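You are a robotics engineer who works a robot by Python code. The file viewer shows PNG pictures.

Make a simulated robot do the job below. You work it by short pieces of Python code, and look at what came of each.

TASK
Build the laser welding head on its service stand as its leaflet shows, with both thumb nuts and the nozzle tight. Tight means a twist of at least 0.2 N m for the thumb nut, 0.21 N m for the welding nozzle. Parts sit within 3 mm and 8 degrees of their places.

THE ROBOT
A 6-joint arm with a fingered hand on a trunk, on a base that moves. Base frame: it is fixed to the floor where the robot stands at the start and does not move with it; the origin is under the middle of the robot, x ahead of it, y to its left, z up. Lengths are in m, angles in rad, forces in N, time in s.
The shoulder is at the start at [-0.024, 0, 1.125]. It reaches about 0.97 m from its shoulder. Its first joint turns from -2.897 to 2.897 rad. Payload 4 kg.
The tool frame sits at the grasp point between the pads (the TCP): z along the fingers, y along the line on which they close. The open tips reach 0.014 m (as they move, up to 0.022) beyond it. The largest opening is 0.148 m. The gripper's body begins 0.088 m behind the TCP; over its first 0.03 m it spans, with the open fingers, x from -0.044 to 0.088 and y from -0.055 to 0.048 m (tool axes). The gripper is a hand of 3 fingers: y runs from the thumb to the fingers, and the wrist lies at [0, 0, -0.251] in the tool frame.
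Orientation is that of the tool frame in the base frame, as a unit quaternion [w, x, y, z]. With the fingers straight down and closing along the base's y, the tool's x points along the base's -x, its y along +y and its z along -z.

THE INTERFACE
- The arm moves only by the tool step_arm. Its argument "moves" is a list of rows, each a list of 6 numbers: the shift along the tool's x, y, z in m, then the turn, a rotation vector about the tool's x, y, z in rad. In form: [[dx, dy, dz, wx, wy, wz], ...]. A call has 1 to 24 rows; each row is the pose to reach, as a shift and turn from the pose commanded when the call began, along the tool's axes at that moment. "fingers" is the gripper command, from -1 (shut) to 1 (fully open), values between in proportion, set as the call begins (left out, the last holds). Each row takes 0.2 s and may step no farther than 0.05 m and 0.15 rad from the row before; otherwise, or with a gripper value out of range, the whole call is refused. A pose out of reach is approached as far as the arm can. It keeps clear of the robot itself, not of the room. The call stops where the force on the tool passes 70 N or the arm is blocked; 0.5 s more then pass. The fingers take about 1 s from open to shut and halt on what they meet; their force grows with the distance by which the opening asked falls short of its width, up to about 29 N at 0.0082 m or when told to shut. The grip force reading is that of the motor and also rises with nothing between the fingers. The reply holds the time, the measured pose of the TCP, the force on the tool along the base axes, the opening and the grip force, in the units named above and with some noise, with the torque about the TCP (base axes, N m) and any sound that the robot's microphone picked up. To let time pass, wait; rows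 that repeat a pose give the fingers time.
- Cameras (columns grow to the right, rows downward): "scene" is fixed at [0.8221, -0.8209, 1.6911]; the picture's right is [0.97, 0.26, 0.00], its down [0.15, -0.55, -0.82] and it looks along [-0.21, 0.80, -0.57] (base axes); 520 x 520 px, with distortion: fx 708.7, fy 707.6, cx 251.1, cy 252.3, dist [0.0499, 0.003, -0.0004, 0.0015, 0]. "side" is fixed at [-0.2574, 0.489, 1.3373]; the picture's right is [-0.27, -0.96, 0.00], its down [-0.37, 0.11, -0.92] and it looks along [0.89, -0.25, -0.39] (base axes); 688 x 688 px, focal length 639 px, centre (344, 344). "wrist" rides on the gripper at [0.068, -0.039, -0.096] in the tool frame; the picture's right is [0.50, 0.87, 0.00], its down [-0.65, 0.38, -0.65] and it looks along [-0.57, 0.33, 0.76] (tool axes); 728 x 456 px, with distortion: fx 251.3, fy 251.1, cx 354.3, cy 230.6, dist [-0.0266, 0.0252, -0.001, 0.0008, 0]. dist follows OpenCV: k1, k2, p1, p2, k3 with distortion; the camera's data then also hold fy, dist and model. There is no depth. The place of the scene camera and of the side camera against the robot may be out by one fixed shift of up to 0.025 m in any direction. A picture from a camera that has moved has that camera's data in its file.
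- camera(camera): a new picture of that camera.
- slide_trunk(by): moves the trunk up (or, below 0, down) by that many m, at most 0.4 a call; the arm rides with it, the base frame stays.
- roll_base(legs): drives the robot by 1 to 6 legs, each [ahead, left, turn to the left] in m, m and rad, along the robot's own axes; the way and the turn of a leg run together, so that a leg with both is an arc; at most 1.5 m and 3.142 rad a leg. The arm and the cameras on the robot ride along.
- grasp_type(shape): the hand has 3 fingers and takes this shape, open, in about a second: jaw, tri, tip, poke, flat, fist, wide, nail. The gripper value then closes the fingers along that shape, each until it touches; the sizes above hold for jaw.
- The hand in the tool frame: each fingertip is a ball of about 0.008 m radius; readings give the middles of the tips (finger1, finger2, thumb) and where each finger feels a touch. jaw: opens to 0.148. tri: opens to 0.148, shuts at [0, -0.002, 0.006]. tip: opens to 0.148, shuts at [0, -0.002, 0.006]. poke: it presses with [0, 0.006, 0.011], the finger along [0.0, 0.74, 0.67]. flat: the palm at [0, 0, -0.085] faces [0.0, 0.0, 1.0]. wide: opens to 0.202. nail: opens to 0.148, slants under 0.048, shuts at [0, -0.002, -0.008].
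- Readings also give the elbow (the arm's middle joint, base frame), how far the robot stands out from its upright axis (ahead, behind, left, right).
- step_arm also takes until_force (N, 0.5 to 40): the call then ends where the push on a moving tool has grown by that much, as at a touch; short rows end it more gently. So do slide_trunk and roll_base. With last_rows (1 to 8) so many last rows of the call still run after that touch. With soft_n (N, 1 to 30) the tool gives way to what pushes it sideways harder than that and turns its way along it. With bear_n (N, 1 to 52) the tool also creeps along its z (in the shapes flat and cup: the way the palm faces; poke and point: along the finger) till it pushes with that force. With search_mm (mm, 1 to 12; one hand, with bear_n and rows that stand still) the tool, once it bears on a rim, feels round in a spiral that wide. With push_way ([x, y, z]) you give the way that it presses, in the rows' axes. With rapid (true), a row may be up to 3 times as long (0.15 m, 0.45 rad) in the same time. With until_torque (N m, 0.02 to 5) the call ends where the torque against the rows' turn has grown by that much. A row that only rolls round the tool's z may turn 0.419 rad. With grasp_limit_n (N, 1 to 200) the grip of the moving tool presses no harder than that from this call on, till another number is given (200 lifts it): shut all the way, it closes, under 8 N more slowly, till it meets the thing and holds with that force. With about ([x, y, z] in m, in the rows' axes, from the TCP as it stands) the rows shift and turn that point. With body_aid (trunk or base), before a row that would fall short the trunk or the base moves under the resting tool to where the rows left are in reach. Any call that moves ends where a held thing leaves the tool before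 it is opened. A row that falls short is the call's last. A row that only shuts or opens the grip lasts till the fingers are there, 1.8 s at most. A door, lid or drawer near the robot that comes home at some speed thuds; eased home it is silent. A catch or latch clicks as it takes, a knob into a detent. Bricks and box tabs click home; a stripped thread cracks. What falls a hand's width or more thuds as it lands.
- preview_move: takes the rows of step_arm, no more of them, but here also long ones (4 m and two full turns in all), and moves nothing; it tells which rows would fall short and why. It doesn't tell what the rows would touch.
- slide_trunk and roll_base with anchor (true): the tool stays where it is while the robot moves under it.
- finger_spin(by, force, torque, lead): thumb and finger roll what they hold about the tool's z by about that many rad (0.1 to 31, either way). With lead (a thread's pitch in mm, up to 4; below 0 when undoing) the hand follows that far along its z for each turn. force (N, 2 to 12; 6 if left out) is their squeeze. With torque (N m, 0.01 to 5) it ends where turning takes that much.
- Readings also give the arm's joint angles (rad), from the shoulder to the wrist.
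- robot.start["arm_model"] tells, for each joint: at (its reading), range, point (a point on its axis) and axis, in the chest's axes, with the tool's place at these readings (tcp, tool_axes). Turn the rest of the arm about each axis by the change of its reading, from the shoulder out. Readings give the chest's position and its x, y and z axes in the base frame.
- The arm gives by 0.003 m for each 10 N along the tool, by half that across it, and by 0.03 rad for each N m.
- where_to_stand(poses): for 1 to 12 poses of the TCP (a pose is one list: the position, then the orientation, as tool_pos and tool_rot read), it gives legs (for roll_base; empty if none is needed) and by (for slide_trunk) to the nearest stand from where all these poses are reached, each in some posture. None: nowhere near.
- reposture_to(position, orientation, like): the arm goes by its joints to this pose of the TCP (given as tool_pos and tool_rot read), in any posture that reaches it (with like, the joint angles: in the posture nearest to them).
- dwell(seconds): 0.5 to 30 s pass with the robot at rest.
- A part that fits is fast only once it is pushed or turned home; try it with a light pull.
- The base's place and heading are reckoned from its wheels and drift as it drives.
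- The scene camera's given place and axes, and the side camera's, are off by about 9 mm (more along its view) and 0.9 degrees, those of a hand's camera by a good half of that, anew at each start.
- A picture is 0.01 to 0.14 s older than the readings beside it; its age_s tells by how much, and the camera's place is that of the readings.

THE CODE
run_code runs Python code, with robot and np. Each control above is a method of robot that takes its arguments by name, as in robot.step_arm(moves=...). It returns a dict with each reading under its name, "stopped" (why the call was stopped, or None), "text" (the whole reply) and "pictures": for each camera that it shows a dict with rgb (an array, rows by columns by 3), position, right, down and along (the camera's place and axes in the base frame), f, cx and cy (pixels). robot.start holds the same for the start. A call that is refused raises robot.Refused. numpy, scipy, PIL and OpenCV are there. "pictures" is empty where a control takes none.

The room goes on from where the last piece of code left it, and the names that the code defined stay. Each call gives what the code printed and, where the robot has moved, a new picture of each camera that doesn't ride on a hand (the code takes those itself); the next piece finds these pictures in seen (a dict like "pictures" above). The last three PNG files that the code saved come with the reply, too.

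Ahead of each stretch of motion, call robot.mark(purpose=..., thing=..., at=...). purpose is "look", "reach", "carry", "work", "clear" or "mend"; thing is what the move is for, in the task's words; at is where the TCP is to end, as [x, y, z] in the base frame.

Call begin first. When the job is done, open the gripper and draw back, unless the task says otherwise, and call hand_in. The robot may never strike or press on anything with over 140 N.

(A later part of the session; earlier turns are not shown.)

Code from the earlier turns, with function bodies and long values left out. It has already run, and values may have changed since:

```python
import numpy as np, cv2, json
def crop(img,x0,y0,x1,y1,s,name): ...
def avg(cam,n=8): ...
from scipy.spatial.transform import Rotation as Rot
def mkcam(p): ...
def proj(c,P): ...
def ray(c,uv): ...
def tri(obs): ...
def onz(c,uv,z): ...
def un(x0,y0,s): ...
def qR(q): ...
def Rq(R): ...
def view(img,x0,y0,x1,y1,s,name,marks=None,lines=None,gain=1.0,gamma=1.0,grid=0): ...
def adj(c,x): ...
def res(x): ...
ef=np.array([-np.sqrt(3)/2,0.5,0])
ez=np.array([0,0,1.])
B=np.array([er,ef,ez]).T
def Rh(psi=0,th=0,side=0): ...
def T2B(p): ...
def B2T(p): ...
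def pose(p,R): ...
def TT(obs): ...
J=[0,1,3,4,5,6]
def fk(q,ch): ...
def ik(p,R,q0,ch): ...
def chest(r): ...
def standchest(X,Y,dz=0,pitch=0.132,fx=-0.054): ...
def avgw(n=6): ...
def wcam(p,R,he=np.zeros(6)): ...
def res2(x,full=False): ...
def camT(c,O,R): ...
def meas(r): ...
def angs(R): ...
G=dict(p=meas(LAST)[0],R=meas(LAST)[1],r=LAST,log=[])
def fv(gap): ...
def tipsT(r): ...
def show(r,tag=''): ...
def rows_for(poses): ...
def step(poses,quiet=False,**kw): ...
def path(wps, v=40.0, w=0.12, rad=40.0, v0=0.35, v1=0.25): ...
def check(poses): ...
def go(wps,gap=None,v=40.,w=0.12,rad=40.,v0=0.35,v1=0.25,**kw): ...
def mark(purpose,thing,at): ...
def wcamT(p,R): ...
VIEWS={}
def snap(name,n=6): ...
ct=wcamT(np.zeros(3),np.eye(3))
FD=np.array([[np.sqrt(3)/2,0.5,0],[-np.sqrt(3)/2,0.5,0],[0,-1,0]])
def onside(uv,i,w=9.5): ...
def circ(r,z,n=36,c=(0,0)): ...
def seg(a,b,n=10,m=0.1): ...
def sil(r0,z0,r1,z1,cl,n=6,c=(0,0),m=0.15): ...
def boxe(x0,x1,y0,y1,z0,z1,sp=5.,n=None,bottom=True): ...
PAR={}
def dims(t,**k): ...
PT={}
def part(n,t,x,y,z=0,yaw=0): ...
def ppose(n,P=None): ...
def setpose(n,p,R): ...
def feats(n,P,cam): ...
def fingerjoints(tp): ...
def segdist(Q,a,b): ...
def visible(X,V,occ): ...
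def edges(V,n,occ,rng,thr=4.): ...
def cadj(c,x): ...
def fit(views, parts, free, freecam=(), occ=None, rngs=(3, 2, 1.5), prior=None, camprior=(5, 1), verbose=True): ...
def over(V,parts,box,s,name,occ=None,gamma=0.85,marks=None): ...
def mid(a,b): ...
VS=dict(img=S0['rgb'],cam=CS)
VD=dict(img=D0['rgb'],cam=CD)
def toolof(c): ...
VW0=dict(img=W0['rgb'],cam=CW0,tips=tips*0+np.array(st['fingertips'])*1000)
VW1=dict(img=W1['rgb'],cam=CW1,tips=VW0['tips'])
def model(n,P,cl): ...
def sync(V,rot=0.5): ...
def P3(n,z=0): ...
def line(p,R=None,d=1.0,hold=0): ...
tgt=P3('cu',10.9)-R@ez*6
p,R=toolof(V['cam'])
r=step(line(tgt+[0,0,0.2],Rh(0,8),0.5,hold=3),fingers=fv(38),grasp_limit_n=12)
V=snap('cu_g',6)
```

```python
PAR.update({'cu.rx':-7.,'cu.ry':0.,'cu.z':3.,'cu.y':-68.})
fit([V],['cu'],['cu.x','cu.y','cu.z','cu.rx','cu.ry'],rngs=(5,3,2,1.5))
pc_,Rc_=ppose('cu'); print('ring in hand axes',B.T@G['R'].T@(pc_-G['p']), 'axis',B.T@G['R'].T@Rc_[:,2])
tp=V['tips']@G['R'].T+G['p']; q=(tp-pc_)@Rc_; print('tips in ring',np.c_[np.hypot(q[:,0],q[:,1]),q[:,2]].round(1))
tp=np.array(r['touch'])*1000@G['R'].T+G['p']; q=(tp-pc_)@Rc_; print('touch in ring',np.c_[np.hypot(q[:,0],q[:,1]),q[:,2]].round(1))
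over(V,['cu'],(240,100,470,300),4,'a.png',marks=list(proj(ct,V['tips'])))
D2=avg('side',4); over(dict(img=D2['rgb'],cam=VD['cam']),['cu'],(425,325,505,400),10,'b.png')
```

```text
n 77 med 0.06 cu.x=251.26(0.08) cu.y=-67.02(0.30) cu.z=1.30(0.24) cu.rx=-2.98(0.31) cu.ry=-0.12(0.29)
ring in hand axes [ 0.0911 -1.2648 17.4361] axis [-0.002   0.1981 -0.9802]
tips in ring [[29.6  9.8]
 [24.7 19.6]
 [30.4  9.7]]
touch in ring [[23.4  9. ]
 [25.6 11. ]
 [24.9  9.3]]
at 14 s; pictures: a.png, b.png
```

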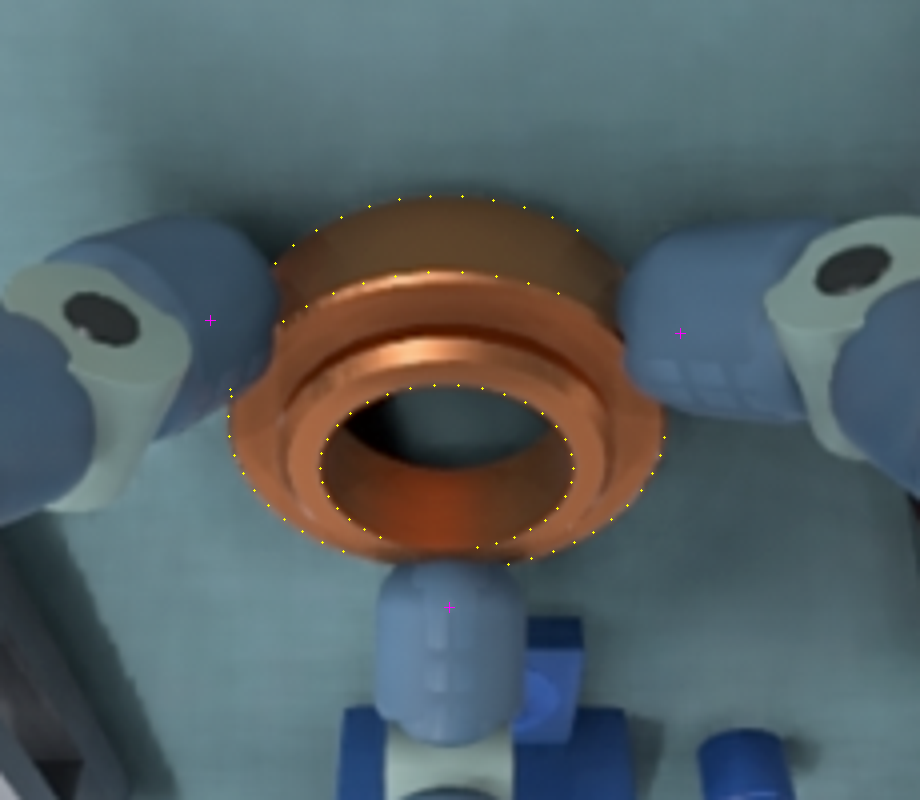

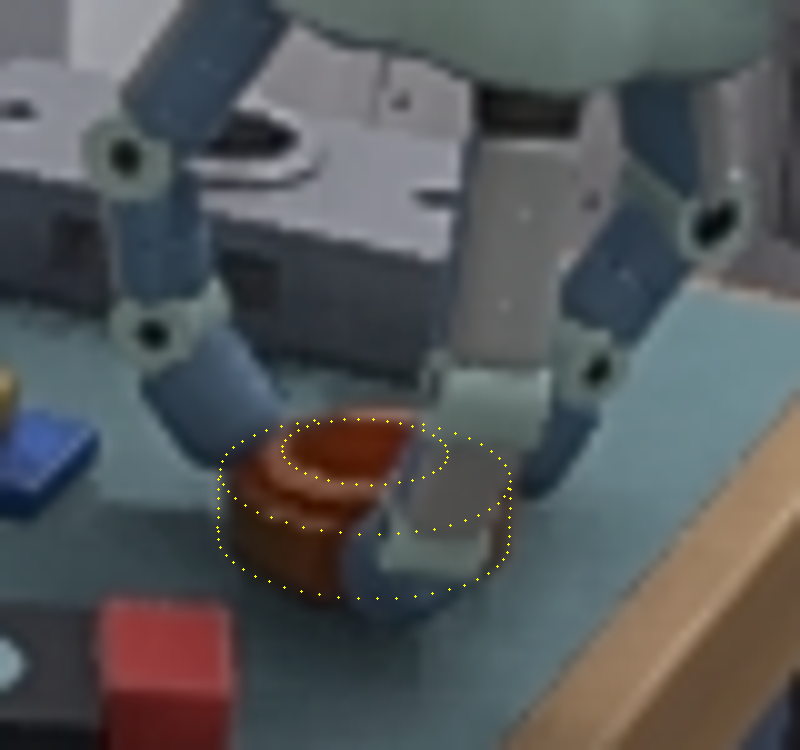

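```python
def inhand(V,n,free=('x','y','z','rx','ry'),rngs=(4,2.5,1.5),verbose=True):
    p,R=toolof(V['cam']); 
    if 'rel' in G: setpose(n,p+R@G['rel'][0],R@G['rel'][1])
    fit([V],[n],[n+'.'+a for a in free],rngs=rngs,verbose=verbose)
    pp,Rp=ppose(n); G['rel']=(R.T@(pp-p),R.T@Rp); M=B.T@G['rel'][1]
    print('in hand (right,fwd,along)',(B.T@G['rel'][0]).round(2),'lean fwd %.2f side %.2f yaw %.2f'%(np.degrees(np.arctan2(M[1,2],-M[2,2])),np.degrees(np.arctan2(M[0,2],-M[2,2])),np.degrees(np.arctan2(M[1,0],M[0,0]))))
inhand(V,'cu',verbose=False)
mark('carry','copper ring',(0,0,64))
r=step(line(G['p']+[0,0,4],None,1.0,hold=2))
V=snap('cu_l',6); fit([V],['bl','dr1','stand0','bcap','wcap','dr2'],[],freecam=[0],rngs=(4,2.5,1.5)); inhand(V,'cu'); print(r['fingertips'])
over(V,['cu'],(240,100,470,300),4,'a.png',marks=list(proj(ct,V['tips'])))
```

```text
in hand (right,fwd,along) [ 0.04 -1.29 17.45] lean fwd 11.56 side 0.04 yaw 0.36
 t 14.9 p [253.  -69.2  19.6] ang [-0.37  7.92 -0.22] cmd [251.2 -68.3  22.7] F [-1.2 -1.2  1.4] M [0.02 0.04 0.01] gap 45.7 ff 12.3 stop None {'mean force': [-1.16, -0.16, 1.42], 'touch': [[0.021, 0.0112, 0.0055], [-0.0207, 0.0148, 0.0132], [0.0008, -0.0256, 0.0058]], "joints allow a turn about the tool's z of": [4.887, -1.047]}
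cu_l meas [253.  -69.2  19.6] [-0.37  7.92 -0.22] from cam [254.8 -68.9  18.7] [-0.49  8.11 -0.27] cmd [251.2 -68.3  22.7] [-0.34  8.44  0.02]
n 233 med 0.3 
  cam 0 [-1.59  0.72  0.4   0.32 -0.41  0.15] [0.39 0.41 0.44 0.08 0.09 0.1 ]
n 73 med 0.1 cu.x=251.93(0.08) cu.y=-67.26(0.31) cu.z=2.67(0.26) cu.rx=-4.63(0.33) cu.ry=-0.12(0.29)
in hand (right,fwd,along) [ 0.13 -1.8  17.75] lean fwd 12.88 side 0.05 yaw 0.35
[[0.0257, 0.0142, 0.0053], [-0.0229, 0.0124, 0.0053], [-0.0002, -0.0309, 0.0044]]
at 15 s; pictures: scene, side, a.png
```

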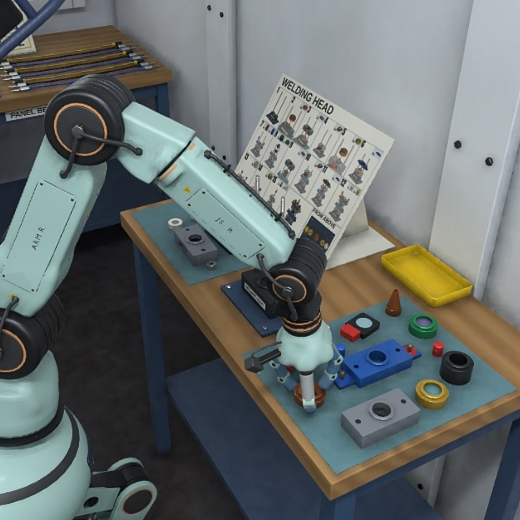

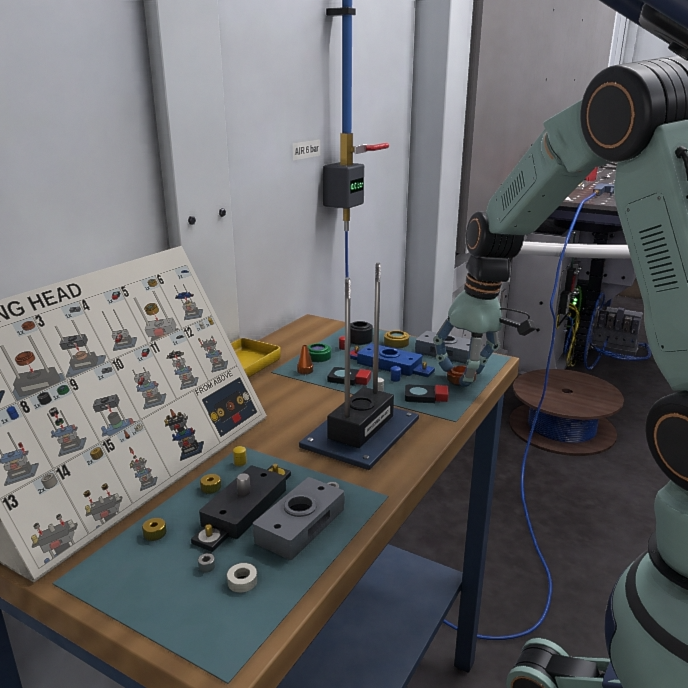

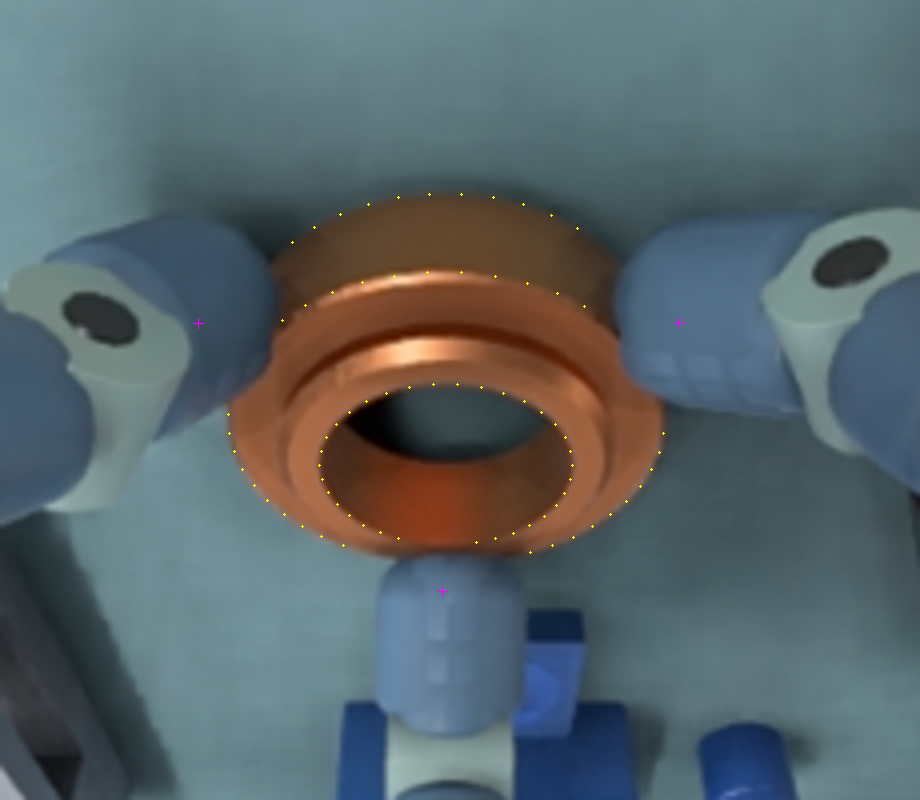

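```python
sync(V)
r=step(line(G['p']+[0,0,5],None,1.25,hold=3))
V=snap('cu_l2',6); fit([V],['bl','dr1','stand0','bcap','wcap','dr2'],[],freecam=[0],rngs=(4,2.5,1.5)); inhand(V,'cu'); print(r['fingertips']); sync(V)
over(V,['cu'],(240,100,470,300),3,'a.png',marks=list(proj(ct,V['tips'])))
```

```text
vision [251.73 -68.02  20.49] [-0.18  8.24  0.19] minus meas [-1.24  1.18  0.87] minus cmd [ 0.58  0.31 -2.24]
 t 16.4 p [255.  -68.4  25.2] ang [-0.37  7.92 -0.22] cmd [251.7 -68.   25.5] F [ 0.2  0.8 -2.4] M [-0.01 -0.01  0.04] gap 45.7 ff 11.9 stop None {'mean force': [-0.06, 0.29, -1.86], 'touch': [[0.0208, 0.0114, 0.0056], [-0.0213, 0.0156, 0.014], [-0.0001, -0.0245, 0.006]], "joints allow a turn about the tool's z of": [4.887, -1.047]}
cu_l2 meas [255.  -68.4  25.2] [-0.37  7.92 -0.22] from cam [253.9 -68.9  25.8] [-0.5   8.02 -0.33] cmd [251.7 -68.   25.5] [-0.29  8.2   0.02]
n 229 med 0.27 
  cam 0 [-3.46  0.38 -0.55  0.32 -0.32  0.09] [0.39 0.37 0.44 0.08 0.08 0.1 ]
n 75 med 0.08 cu.x=252.33(0.08) cu.y=-66.65(0.29) cu.z=7.10(0.25) cu.rx=-5.87(0.31) cu.ry=-0.12(0.28)
in hand (right,fwd,along) [ 0.42 -1.69 17.99] lean fwd 14.11 side -0.04 yaw 0.37
[[0.0247, 0.0139, 0.0046], [-0.0229, 0.0124, 0.0053], [-0.0002, -0.0306, 0.0054]]
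vision [251.87 -67.55  25.14] [-0.25  8.24  0.1 ] minus meas [-3.14  0.84 -0.08] minus cmd [ 0.14  0.47 -0.35]
at 16 s; pictures: scene, side, a.png
```

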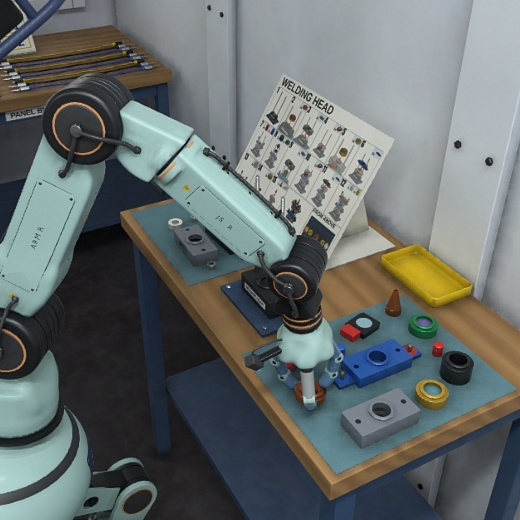

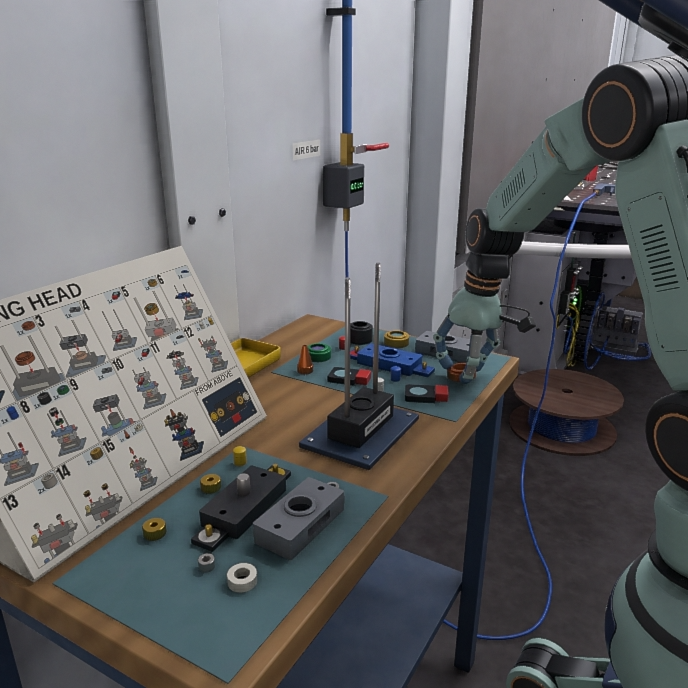

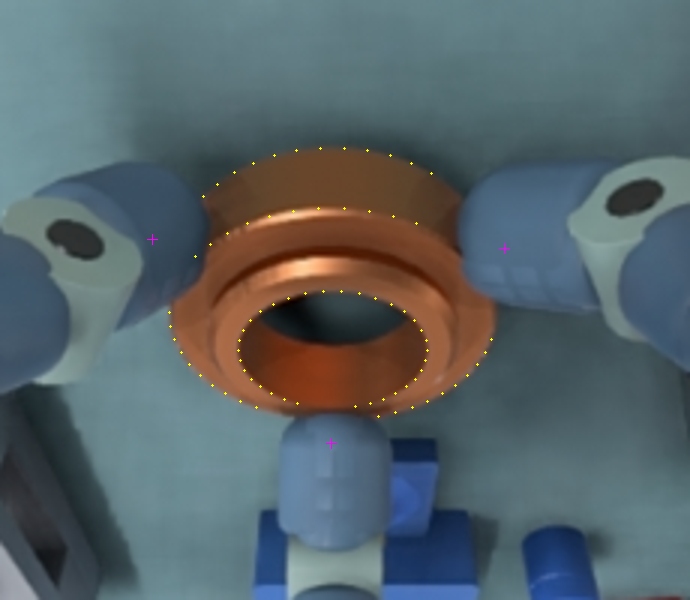

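```python
r=robot.dwell(seconds=3); G['r']=r; show(r)
V=snap('cu_l3',6); V['cam']=VIEWS['cu_l2']['cam']; inhand(V,'cu'); print(r['fingertips'])
```

```text
t 19.4 p [254.9 -68.5  25.1] ang [-0.37  7.92 -0.22] cmd [251.9 -67.6  25.1] F [-0.8  0.3 -2. ] M [ 0.06  0.03 -0.02] gap 46.8 ff 12.1 stop None {'mean force': [-0.06, -0.06, -1.73], 'touch': [[0.0208, 0.0109, 0.0064], [-0.0231, 0.0103, 0.0138], [0.0002, -0.0243, 0.0064]]}
cu_l3 meas [254.9 -68.5  25.1] [-0.37  7.92 -0.22] from cam [253.9 -68.9  25.7] [-0.49  8.02 -0.33] cmd [251.9 -67.6  25.1] [-0.32  8.14 -0.03]
n 76 med 0.07 cu.x=252.33(0.08) cu.y=-66.62(0.30) cu.z=7.12(0.25) cu.rx=-6.68(0.30) cu.ry=0.11(0.28)
in hand (right,fwd,along) [ 0.42 -1.66 17.97] lean fwd 14.92 side 0.19 yaw 0.33
[[0.0246, 0.0133, 0.0054], [-0.0238, 0.0115, 0.0055], [-0.0002, -0.0306, 0.0054]]
at 19 s; pictures: scene, side
```

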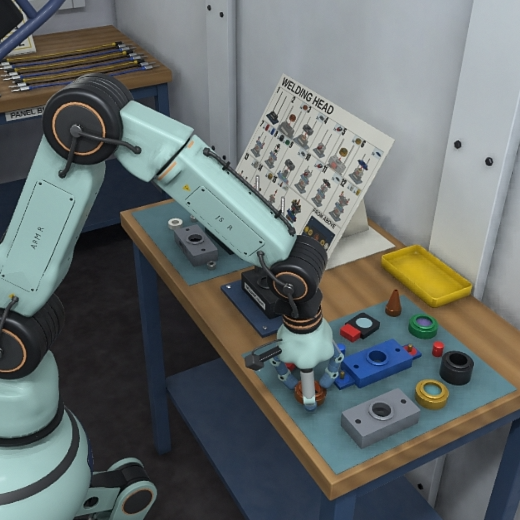

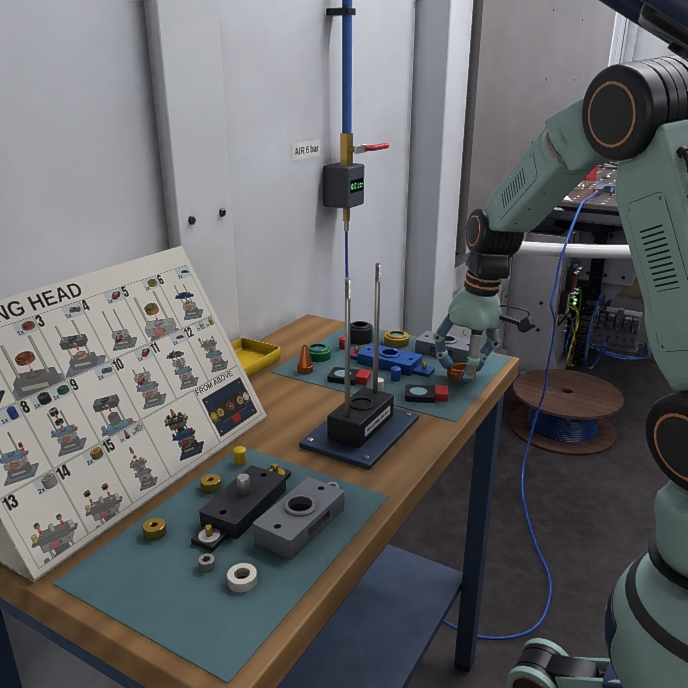

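```python
def palmpts():
    a=np.radians(np.arange(0,360,3.)); lob=np.radians(np.arange(30,390,60.)); out=[]
    nrm=np.radians(np.arange(0,360,2.)); hs=(np.cos(nrm[:,None]-lob[None])*32.5).max(1)+16
    c=np.cos(a[:,None]-nrm[None]); rr=np.where(c>0.1,hs[None]/np.maximum(c,0.1),1e9).min(1)
    for s,k in ((86,0.9),(88,0.97),(91,1),(96,1),(102,0.99),(110,0.96),(120,0.92),(130,0.86),(140,0.77),(150,0.67)): out.append(np.c_[k*rr*np.cos(a),k*rr*np.sin(a),np.full(len(a),-s)])
    for k in np.arange(0.1,0.9,0.1): out.append(np.c_[k*rr*np.cos(a),k*rr*np.sin(a),np.full(len(a),-85)])
    for s,r_ in [(s,31) for s in (160,170,180)]+[(s,52) for s in range(186,300,12)]: out.append(np.c_[r_*np.cos(a),r_*np.sin(a),np.full(len(a),-s)])
    return np.vstack(out)
PALM=palmpts()
def tipsfor(gap): return FD*(gap/2+7.6)+ez*6
def handspheres(tp):
    S={'palm':(PALM,0.),'cam':(np.array([-ef*88+ez*-110]),20.),'arm':(np.array([-ef*k+ez*-112 for k in range(45,85,4)]+[-ef*k+ez*-135 for k in range(40,95,4)]),5.)}
    for i,f in enumerate(fingerjoints(tp)):
        t=np.linspace(0,1,9)[:,None]; S['f%d'%i]=(np.vstack([f[0]+(f[1]-f[0])*t,f[1]+(f[2]-f[1])*t]),10.5); S['d%d'%i]=(f[2]+(f[3]-f[2])*t[:6],9.5); S['t%d'%i]=(f[3][None],8.)
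    return S
def sdf(n,Q):
    p,R=ppose(n); q=(Q-p)@R; d=np.full(len(Q),1e9)
    for s in model(n,PAR,np.array([500.,0,500]))[2]:
        if s[0]=='b': e=np.abs(q-np.array([s[1]+s[2],s[3]+s[4],s[5]+s[6]])/2)-np.array([s[2]-s[1],s[4]-s[3],s[6]-s[5]])/2
        else: e=np.c_[np.hypot(q[:,0]-s[1],q[:,1]-s[2])-s[3],np.abs(q[:,2]-(s[5]+s[6]+.6)/2)-(s[6]+.6-s[5])/2]
        d=np.minimum(d,np.linalg.norm(np.maximum(e,0),axis=1)+np.minimum(e.max(1),0))
    return d
def sdf_leaflet(Q):
    a=np.array([152.,0]); b=np.array([302.,261]); t=np.clip((Q[:,1:]-a)@(b-a)/((b-a)@(b-a)),0,1); d=np.linalg.norm(Q[:,1:]-a-t[:,None]*(b-a),axis=1)
    return np.hypot(d,np.maximum(0,np.maximum(Q[:,0]+37,-460-Q[:,0])))
def clear(poses,tp,held=None,skip=(),top=5,dense=3,lim=15):
    if np.isscalar(tp): tp=tipsfor(tp)
    S=handspheres(tp)
    if held: S['HELD']=(model(held,PAR,np.array([500.,0,500]))[0]@G['rel'][1].T+G['rel'][0],0.)
    ps=[poses[0]]
    for a,b in zip(poses[:-1],poses[1:]): ps+=[(a[0]+(b[0]-a[0])*(k+1)/dense,a[1] if k+1<dense/2 else b[1]) for k in range(dense)]
    keys=list(S); Xs=np.vstack([S[k][0] for k in keys]); rr=np.concatenate([np.full(len(S[k][0]),S[k][1]) for k in keys]); lab=np.concatenate([np.full(len(S[k][0]),i) for i,k in enumerate(keys)]); best={}
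    for j,(p,R) in enumerate(ps):
        Q=Xs@np.asarray(R).T+p; obs=[('mat',Q[:,2]),('leaflet',sdf_leaflet(Q))]+[(n,sdf(n,Q)) for n in PT if n!=held and n not in skip and np.linalg.norm(P3(n)[:2]-p[:2])<260]
        for n,d in obs:
            d=d-rr
            if d.min()>lim: continue
            for i in np.unique(lab[d<lim]):
                m=d[lab==i].min(); k=(keys[i],n)
                if k not in best or m<best[k][0]: best[k]=(m,j/dense)
    o=sorted(best.items(),key=lambda kv:kv[1][0])[:top]
    return '; '.join('%s-%s %.1f@%.0f'%(k[0],k[1],v[0],v[1]) for k,v in o)
def tool_for(ppart,R,rel=None): rel=rel or G['rel']; return np.asarray(ppart,float)-R@rel[0]
ZS=PAR['stand0.z']+PAR['stand.H']; print('stand top',ZS)
for th in (16,17,18,19,20):
    R=Rh(0,th); print(th,clear([(tool_for((0,0,ZS),R),R)],V['tips'],top=4))
R=Rh(0,19); ph=tool_for((0,-2,ZS+11),R)
wps=[(G['p']+[-5,-3,55],Rh(0,12)),((60,-85,ph[2]+8),R),((0,-75,ph[2]+3),R),(ph,R)]
ps=path(wps,v=38,rad=35); print(check(ps)); print(clear(ps,V['tips'],'cu',top=8))
```

```text
stand top 46.0391199842932
16 palm-stand0 0.3@0; t2-stand0 0.4@0; t0-stand0 0.5@0; d2-stand0 5.6@0
17 t2-stand0 0.1@0; t0-stand0 0.2@0; palm-stand0 1.8@0; d2-stand0 5.2@0
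18 t2-stand0 -0.2@0; t0-stand0 -0.1@0; palm-stand0 3.1@0; d2-stand0 4.9@0
19 t2-stand0 -0.5@0; t0-stand0 -0.3@0; d2-stand0 4.5@0; d0-stand0 4.6@0
20 t2-stand0 -0.8@0; t0-stand0 -0.6@0; d2-stand0 4.1@0; d0-stand0 4.3@0
{'n': 13, 'err': np.float64(0.0), 'margin': array([2.23, 1.18, 0.24, 2.51, 1.2 , 1.09]), 'q6': np.float64(0.55), 'dq': np.float64(0.22), 'end': array([-0.07, -0.1 ,  2.13, -0.05,  0.57, -0.97])}
palm-stand0 6.4@12; HELD-stand0 9.7@12; t2-stand0 10.5@12; t0-stand0 10.7@12; d2-stand0 13.9@12; d0-stand0 14.2@12
at 19 s; pictures: none, as the robot has not moved
```

```python
r=go(wps,v=38,rad=35)
V=snap('cu_s',6); fit([V],['stand0'],[],freecam=[0],rngs=(5,3,2,1.5),occ=['stand0']); inhand(V,'cu',rngs=(5,3,2,1.5)); fit([V],['stand0'],[],freecam=[0],rngs=(2,1.5)); inhand(V,'cu'); print(r['fingertips']); sync(V)
over(V,['cu','stand0'],(140,0,580,400),2.8,'a.png',gamma=0.7)
```

```text
t 22.5 p [ 1.1 -7.7 73.7] ang [ 0.01 18.29 -0.14] cmd [-0.4 -6.3 74.6] F [-0.3  0.1 -2.2] M [0.01 0.   0.02] gap 47.0 ff 11.9 stop None {'touch': [[0.0204, 0.0098, 0.0068], [-0.0254, 0.0098, 0.0141], [-0.0002, -0.0243, 0.0051]], "joints allow a turn about the tool's z of": [4.014, -1.92]}
cu_s meas [ 1.1 -7.7 73.7] [ 0.01 18.29 -0.14] from cam [ 1.3 -6.6 74. ] [ 0.05 18.52 -0.1 ] cmd [-0.4 -6.3 74.6] [-0. 19.  0.]
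n 149 med 0.23 
  cam 0 [-0.62  0.63  1.21 -0.32 -0.07 -0.12] [0.2  0.15 0.22 0.09 0.06 0.08]
n 77 med 0.06 cu.x=0.96(0.09) cu.y=-3.38(0.30) cu.z=56.77(0.19) cu.rx=2.80(0.29) cu.ry=-0.56(0.28)
in hand (right,fwd,along) [ 0.2  -1.58 18.02] lean fwd 15.17 side -0.65 yaw 0.56
n 140 med 0.21 
  cam 0 [ 0.03  0.05 -0.05 -0.02  0.02  0.01] [0.2  0.16 0.22 0.09 0.06 0.08]
n 77 med 0.06 cu.x=0.95(0.09) cu.y=-3.36(0.30) cu.z=56.68(0.19) cu.rx=2.78(0.29) cu.ry=-0.55(0.28)
in hand (right,fwd,along) [ 0.2  -1.58 18.02] lean fwd 15.17 side -0.65 yaw 0.56
[[0.0259, 0.0136, 0.0048], [-0.0238, 0.013, 0.0051], [-0.0002, -0.0306, 0.0054]]
vision [ 0.76 -7.41 74.31] [-0.1  17.95 -0.09] minus meas [-0.34  0.29  0.59] minus cmd [ 1.18 -1.12 -0.26]
at 22 s; pictures: scene, side, a.png
```

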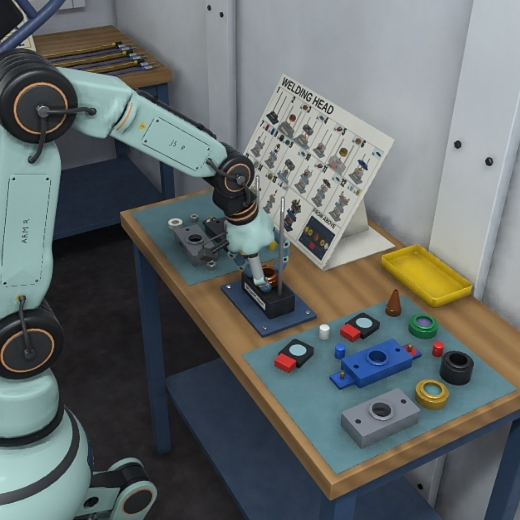

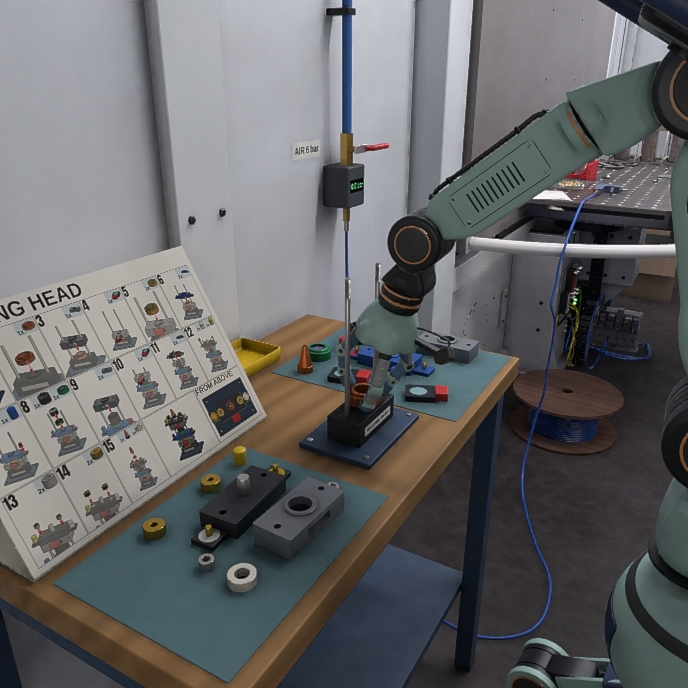

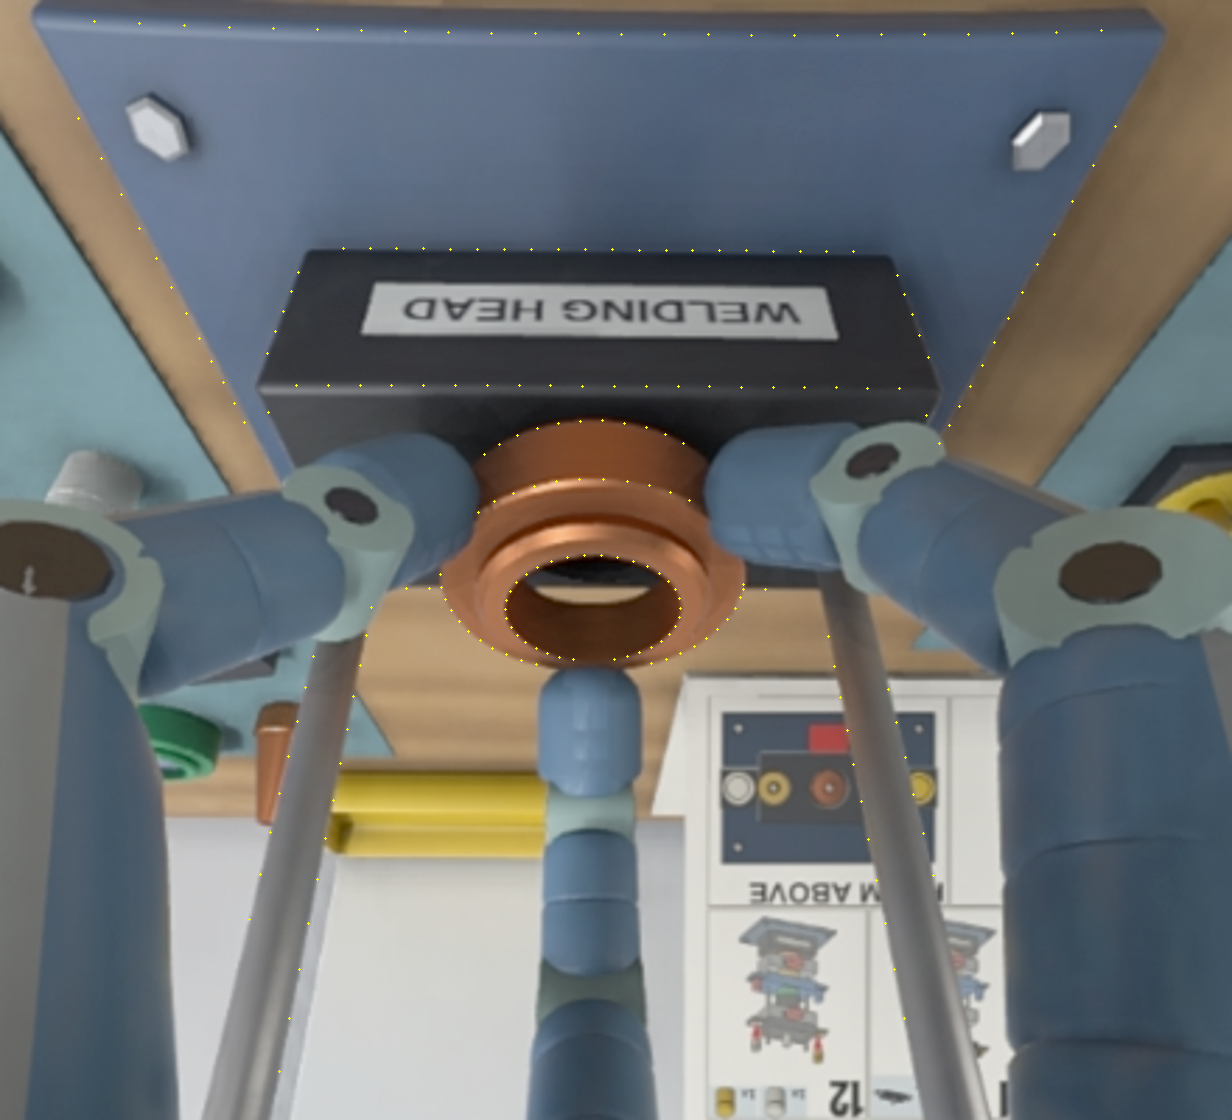

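```python
import inspect
def fingerjoints(tp):
    out=[]
    for i in range(3):
        rt=tp[i]@FD[i]; rp=np.interp(rt,[8,30,40,82],[52,60,61.5,66]); rd=np.interp(rt,[8,30,40,82],[24,44,51,77]); zd=np.interp(rt,[8,40,82],[-13,-16,-18])
        out.append([FD[i]*36+ez*-90,FD[i]*rp+ez*-46,FD[i]*rd+ez*zd,np.array(tp[i])])
    return np.array(out)
FRAD=[9.5,10.5,10.5]
def visible(X,V,occ):
    cam=V['cam']; d=cam['t']-X; L=np.linalg.norm(d,axis=1); d/=L[:,None]
    ts=np.r_[np.arange(1.2,30,1.0),np.arange(30,260,2.5)]; Q=X[:,None]+d[:,None]*np.minimum(ts[None],L[:,None]-12)[...,None]; hid=np.zeros(len(X),bool)
    for n in occ:
        p,R=ppose(n)
        if np.linalg.norm(p[:2]-X[:,:2].mean(0))>400: continue
        q=(Q-p)@R
        if np.linalg.norm(q[...,:2],axis=-1).min()>110: continue
        for s in model(n,PAR,R.T@(cam['t']-p))[2]:
            if s[0]=='b': ins=(q[...,0]>s[1]+.15)&(q[...,0]<s[2]-.15)&(q[...,1]>s[3]+.15)&(q[...,1]<s[4]-.15)&(q[...,2]>s[5]-.3)&(q[...,2]<s[6]-.15)
            else:
                rr=np.hypot(q[...,0]-s[1],q[...,1]-s[2]); ins=(rr<s[3]-.1)&(rr>s[4]+(.1 if s[4] else -1))&(q[...,2]>s[5]-.3)&(q[...,2]<s[6])
            hid|=ins.any(1)
    if 'hand' in V:
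        H=V['hand']; q=(Q-H['p'])@H['R']
        for f in fingerjoints(H['tips']):
            for k in range(3): hid|=(segdist(q,f[k],f[k+1])<12).any(1)
        hid|=(segdist(q,ez*-125,ez*-260)<55).any(1)
    elif 'tips' in V:
        p,R=toolof(cam); q=(X[:,None]+d[:,None]*(L[:,None]*np.linspace(0.01,1,120)[None])[...,None]-p)@R
        for f in fingerjoints(V['tips']):
            for k in range(3): hid|=(segdist(q,f[k],f[k+1])<FRAD[k]).any(1)
            hid|=(np.linalg.norm(q-f[1],axis=-1)<12).any(1)|(np.linalg.norm(q-f[2],axis=-1)<12).any(1)
    uv=proj(cam,X); h,w=V['img'].shape[:2]; zc=(X-cam['t'])@cam['R']
    return ~hid&(uv[:,0]>5)&(uv[:,0]<w-6)&(uv[:,1]>5)&(uv[:,1]<h-6)&(zc[:,2]>0.35*L)
occ0=[n for n in PT if n!='cu']
fit([VS,VD,VW1,VW0,V],['stand0'],['stand.'+a for a in ('L','W','H','rr','tr','rt','pL','pW','pH')],freecam=[4],rngs=(2.5,1.5,1.2)); inhand(V,'cu'); sync(V)
over(V,['cu','stand0'],(140,0,580,456),2.3,'a.png',gamma=0.7)
```

```text
n 1602 med 0.16 stand.L=110.30(0.28) stand.W=54.64(0.16) stand.H=46.89(0.15) stand.rr=3.82(0.03) stand.tr=3.99(0.08) stand.rt=257.14(0.18) stand.pL=168.90(0.20) stand.pW=119.47(0.14) stand.pH=7.85(0.12)
  cam 4 [ 0.02 -0.05  0.58 -0.09 -0.14  0.01] [0.17 0.1  0.28 0.07 0.04 0.07]
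n 79 med 0.08 cu.x=1.14(0.09) cu.y=-3.52(0.30) cu.z=57.09(0.19) cu.rx=2.71(0.28) cu.ry=-0.67(0.28)
in hand (right,fwd,along) [ 0.2  -1.56 18.04] lean fwd 15.14 side -0.64 yaw 0.55
vision [ 0.92 -7.56 74.74] [-0.07 17.86  0.05] minus meas [-0.19  0.14  1.02] minus cmd [ 1.34 -1.28  0.17]
at 22 s; pictures: a.png
```

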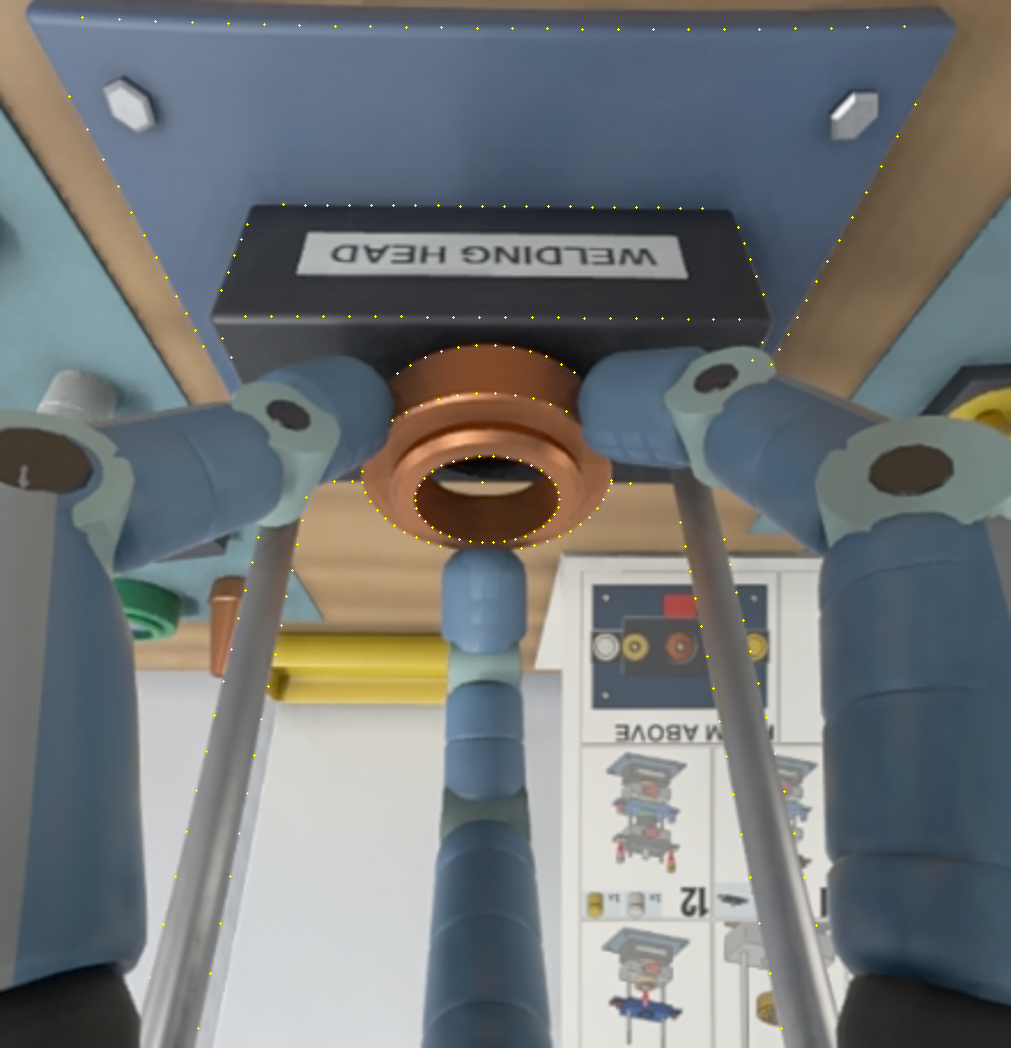

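```python
def movepart(n,pt,Rp=None,d=1.5,hold=0):
    # rows that bring the held part to place pt (and turn Rp), by the relative change from where it is seen
    pp,R0=ppose(n); dR=np.eye(3) if Rp is None else Rp@R0.T
    R=dR@G['R']; p=np.asarray(pt,float)+dR@(G['p']-pp)
    return line(p,R,d,hold)
def look(name,ref,held=None,rngs=(3,2,1.5),n=6,free=('x','y','z','rx','ry'),dosync=True):
    V=snap(name,n); V['cam']=wcamT(G['p']*0.6+(V['p']+V['pg']-2*G.get('bias',0))*0.2,Rot.from_matrix(np.array([G['R'],V['R'],V['Rg']])).mean().as_matrix())
    if held:
        p,R=toolof(V['cam']); setpose(held,p+R@G['rel'][0],R@G['rel'][1])
    fit([V],ref,[],freecam=[0],rngs=rngs,camprior=(2,0.4))
    if held: inhand(V,held,free=free,rngs=rngs)
    if dosync: sync(V)
    return V
r=step(movepart('cu',(0,0,52.5),d=2))
V=look('cu_t',['stand0'],'cu')
```

```text
t 23.6 p [ 0.6 -4.2 69.2] ang [ 0.02 18.47 -0.17] cmd [-0.2 -4.  70.1] F [ 0.1 -0.4 -2. ] M [-0.01 -0.    0.03] gap 46.6 ff 11.9 stop None {'touch': [[0.0211, 0.0103, 0.0062], [-0.025, 0.0088, 0.014], [-0.0003, -0.0253, 0.0045]], "joints allow a turn about the tool's z of": [4.014, -1.92]}
cu_t meas [ 0.6 -4.2 69.2] [ 0.02 18.47 -0.17] from cam [ 0.1 -4.7 69.5] [ 0.1  18.55 -0.22] cmd [-0.2 -4.  70.1] [-0.03 18.23 -0.01]
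n 144 med 0.24 
  cam 0 [-0.08  0.04  1.89 -0.31 -0.2  -0.15] [0.27 0.11 0.19 0.07 0.05 0.12]
n 81 med 0.08 cu.x=0.67(0.09) cu.y=-0.38(0.32) cu.z=53.57(0.20) cu.rx=2.97(0.28) cu.ry=-0.72(0.28)
in hand (right,fwd,along) [ 0.21 -1.55 18.04] lean fwd 15.13 side -0.66 yaw 0.56
vision [ 0.43 -4.52 71.2 ] [-0.09 18.1   0.08] minus meas [-0.22 -0.35  1.97] minus cmd [ 0.65 -0.48  1.05]
at 24 s; pictures: scene, side
```

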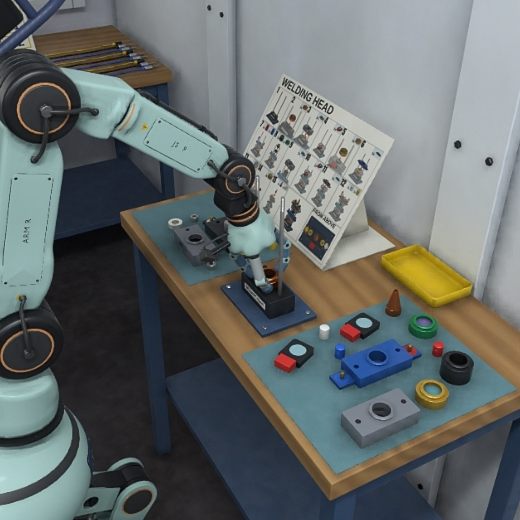

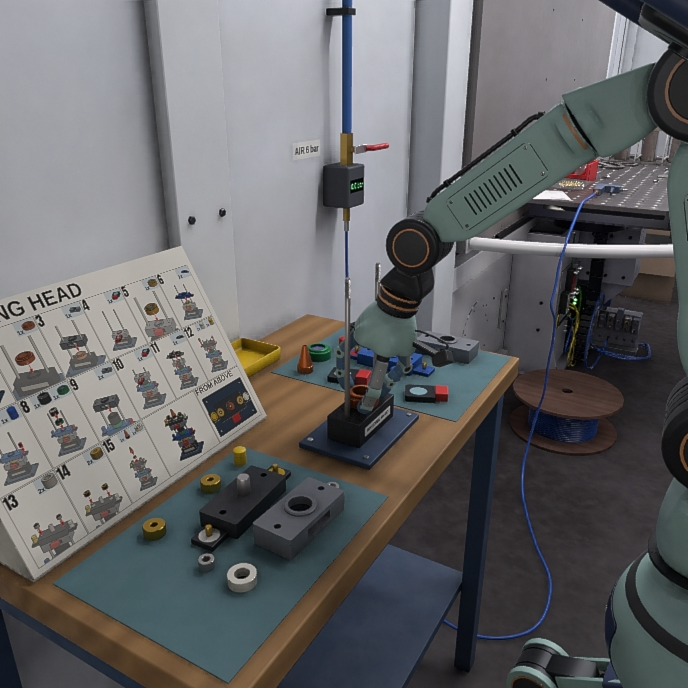

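```python
p0=G['p'].copy(); d=np.array([-0.7,0.3,0])
ps=[(p0+d*min(1,(k+1)/2)+[0,0,-1.0*(k+1)],G['R']) for k in range(9)]
r=step(ps,until_force=4); print(r['text'].split('\n')[0:6])
V=look('cu_u',['stand0'],'cu',dosync=False)
over(V,['cu','stand0'],(220,100,490,300),3.5,'a.png',gamma=0.7)
```

```text
t 25.6 p [ 0.7 -5.2 67.1] ang [ 0.02 18.4  -0.07] cmd [ 0.7 -5.2 67.1] F [ 0.3 -0.7  0.2] M [-0.04 -0.01  0.01] gap 46.3 ff 11.7 stop stopped in row 7: the force on the tool changed by as much as was asked; the commanded pose now lies on the row's line, as far along as the tool got {'touch': [[0.0209, 0.0114, 0.0048], [-0.0256, 0.0094, 0.0133], [-0.0001, -0.0235, 0.0061]], "joints allow a turn about the tool's z of": [4.014, -1.92], 'stopped in row 7': "the force on the tool changed by as much as was asked; the commanded pose now lies on the row's line, as far along as the tool got"}
['t: 25.6', 'tool_pos: [0.5627, 0.2278, 0.8907]', 'tool_rot: [0.127, -0.123, 0.979, 0.097]', 'force: [-0.3, -0.7, 0.2]', 'moment: [-0.03, 0.02, 0.01]', 'finger_gap: 0.0463']
cu_u meas [ 0.7 -5.2 67.1] [ 0.02 18.4  -0.07] from cam [ 0.1 -5.4 65.7] [ 0.11 18.51 -0.16] cmd [ 0.7 -5.2 67.1] [ 0.02 18.4  -0.07]
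n 164 med 0.27 
  cam 0 [-1.17  0.02  0.85 -0.39 -0.13 -0.2 ] [0.18 0.11 0.19 0.07 0.05 0.08]
n 81 med 0.11 cu.x=-0.27(0.09) cu.y=-1.18(0.35) cu.z=49.54(0.22) cu.rx=2.43(0.30) cu.ry=-0.22(0.29)
in hand (right,fwd,along) [-0.15 -1.2  18.03] lean fwd 15.62 side -0.19 yaw 0.43
at 26 s; pictures: scene, side, a.png
```

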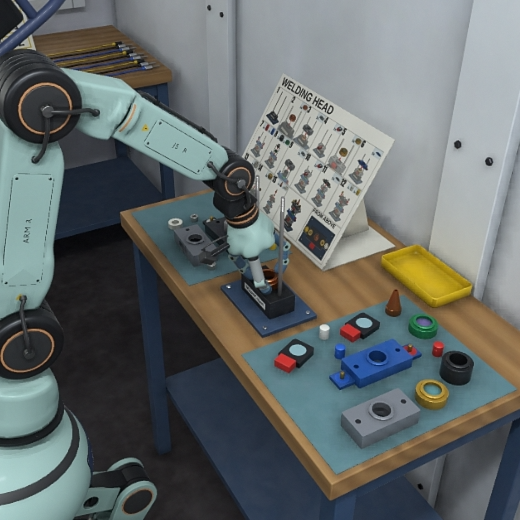

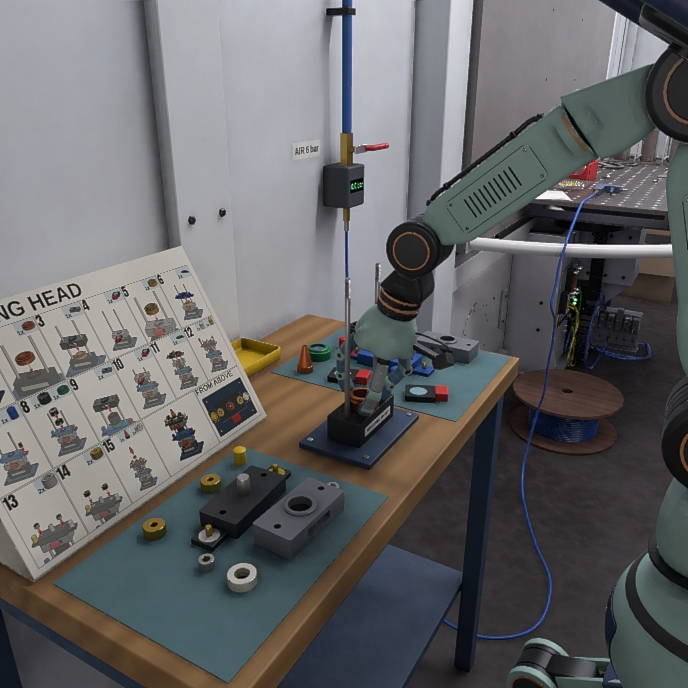

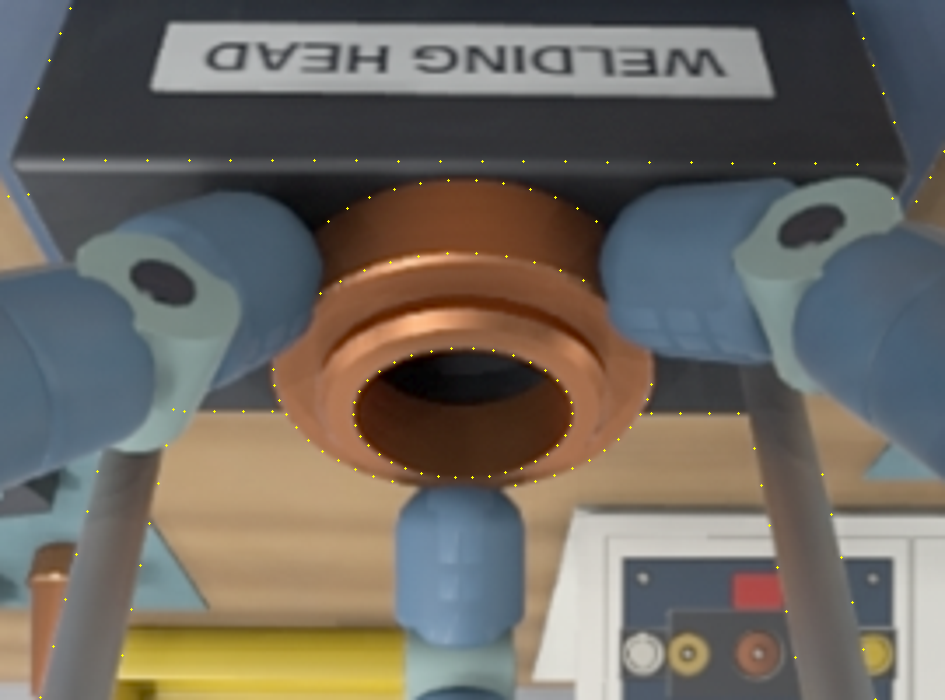

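```python
sync(V)
p0=G['p'].copy(); d=np.array([0.2,1.5,0])
ps=[(p0+d*0.5,G['R']),(p0+d,G['R'])]+[(p0+d+[0,0,-0.9*(k+1)],G['R']) for k in range(7)]
r=step(ps,until_force=4)
V=look('cu_v',['stand0'],'cu')
```

```text
vision [-0.15 -5.63 67.06] [-0.13 18.05  0.03] minus meas [-0.8  -0.47 -0.07] minus cmd [-0.8  -0.47 -0.07]
 t 27.0 p [-1.3 -3.9 66.3] ang [ 0.01 18.29 -0.14] cmd [-1.3 -3.9 66.3] F [ 1.1 -1.4 -0.2] M [-0.04 -0.03  0.01] gap 46.5 ff 12.4 stop stopped in row 5: the force on the tool changed by as much as was asked; the commanded pose now lies on the row's line, as far along as the tool got {'touch': [[0.0209, 0.0099, 0.0052], [-0.0245, 0.0084, 0.0136], [0.0002, -0.0255, 0.0056]], "joints allow a turn about the tool's z of": [4.014, -1.92], 'stopped in row 5': "the force on the tool changed by as much as was asked; the commanded pose now lies on the row's line, as far along as the tool got"}
cu_v meas [-1.3 -3.9 66.3] [ 0.01 18.29 -0.14] from cam [-1.8 -2.5 66.1] [ 0.12 18.43 -0.23] cmd [-1.3 -3.9 66.3] [ 0.01 18.29 -0.14]
n 153 med 0.24 
  cam 0 [ 0.16 -0.56  1.5  -0.43 -0.27 -0.19] [0.17 0.11 0.17 0.07 0.04 0.08]
n 80 med 0.09 cu.x=-0.32(0.09) cu.y=-0.77(0.35) cu.z=49.23(0.22) cu.rx=1.27(0.29) cu.ry=-0.29(0.28)
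in hand (right,fwd,along) [ 0.29 -1.76 18.17] lean fwd 16.63 side -0.19 yaw 0.43
vision [-0.65 -4.68 67.06] [-0.1  17.9   0.12] minus meas [ 0.69 -0.77  0.74] minus cmd [ 0.69 -0.77  0.74]
at 27 s; pictures: scene, side
```

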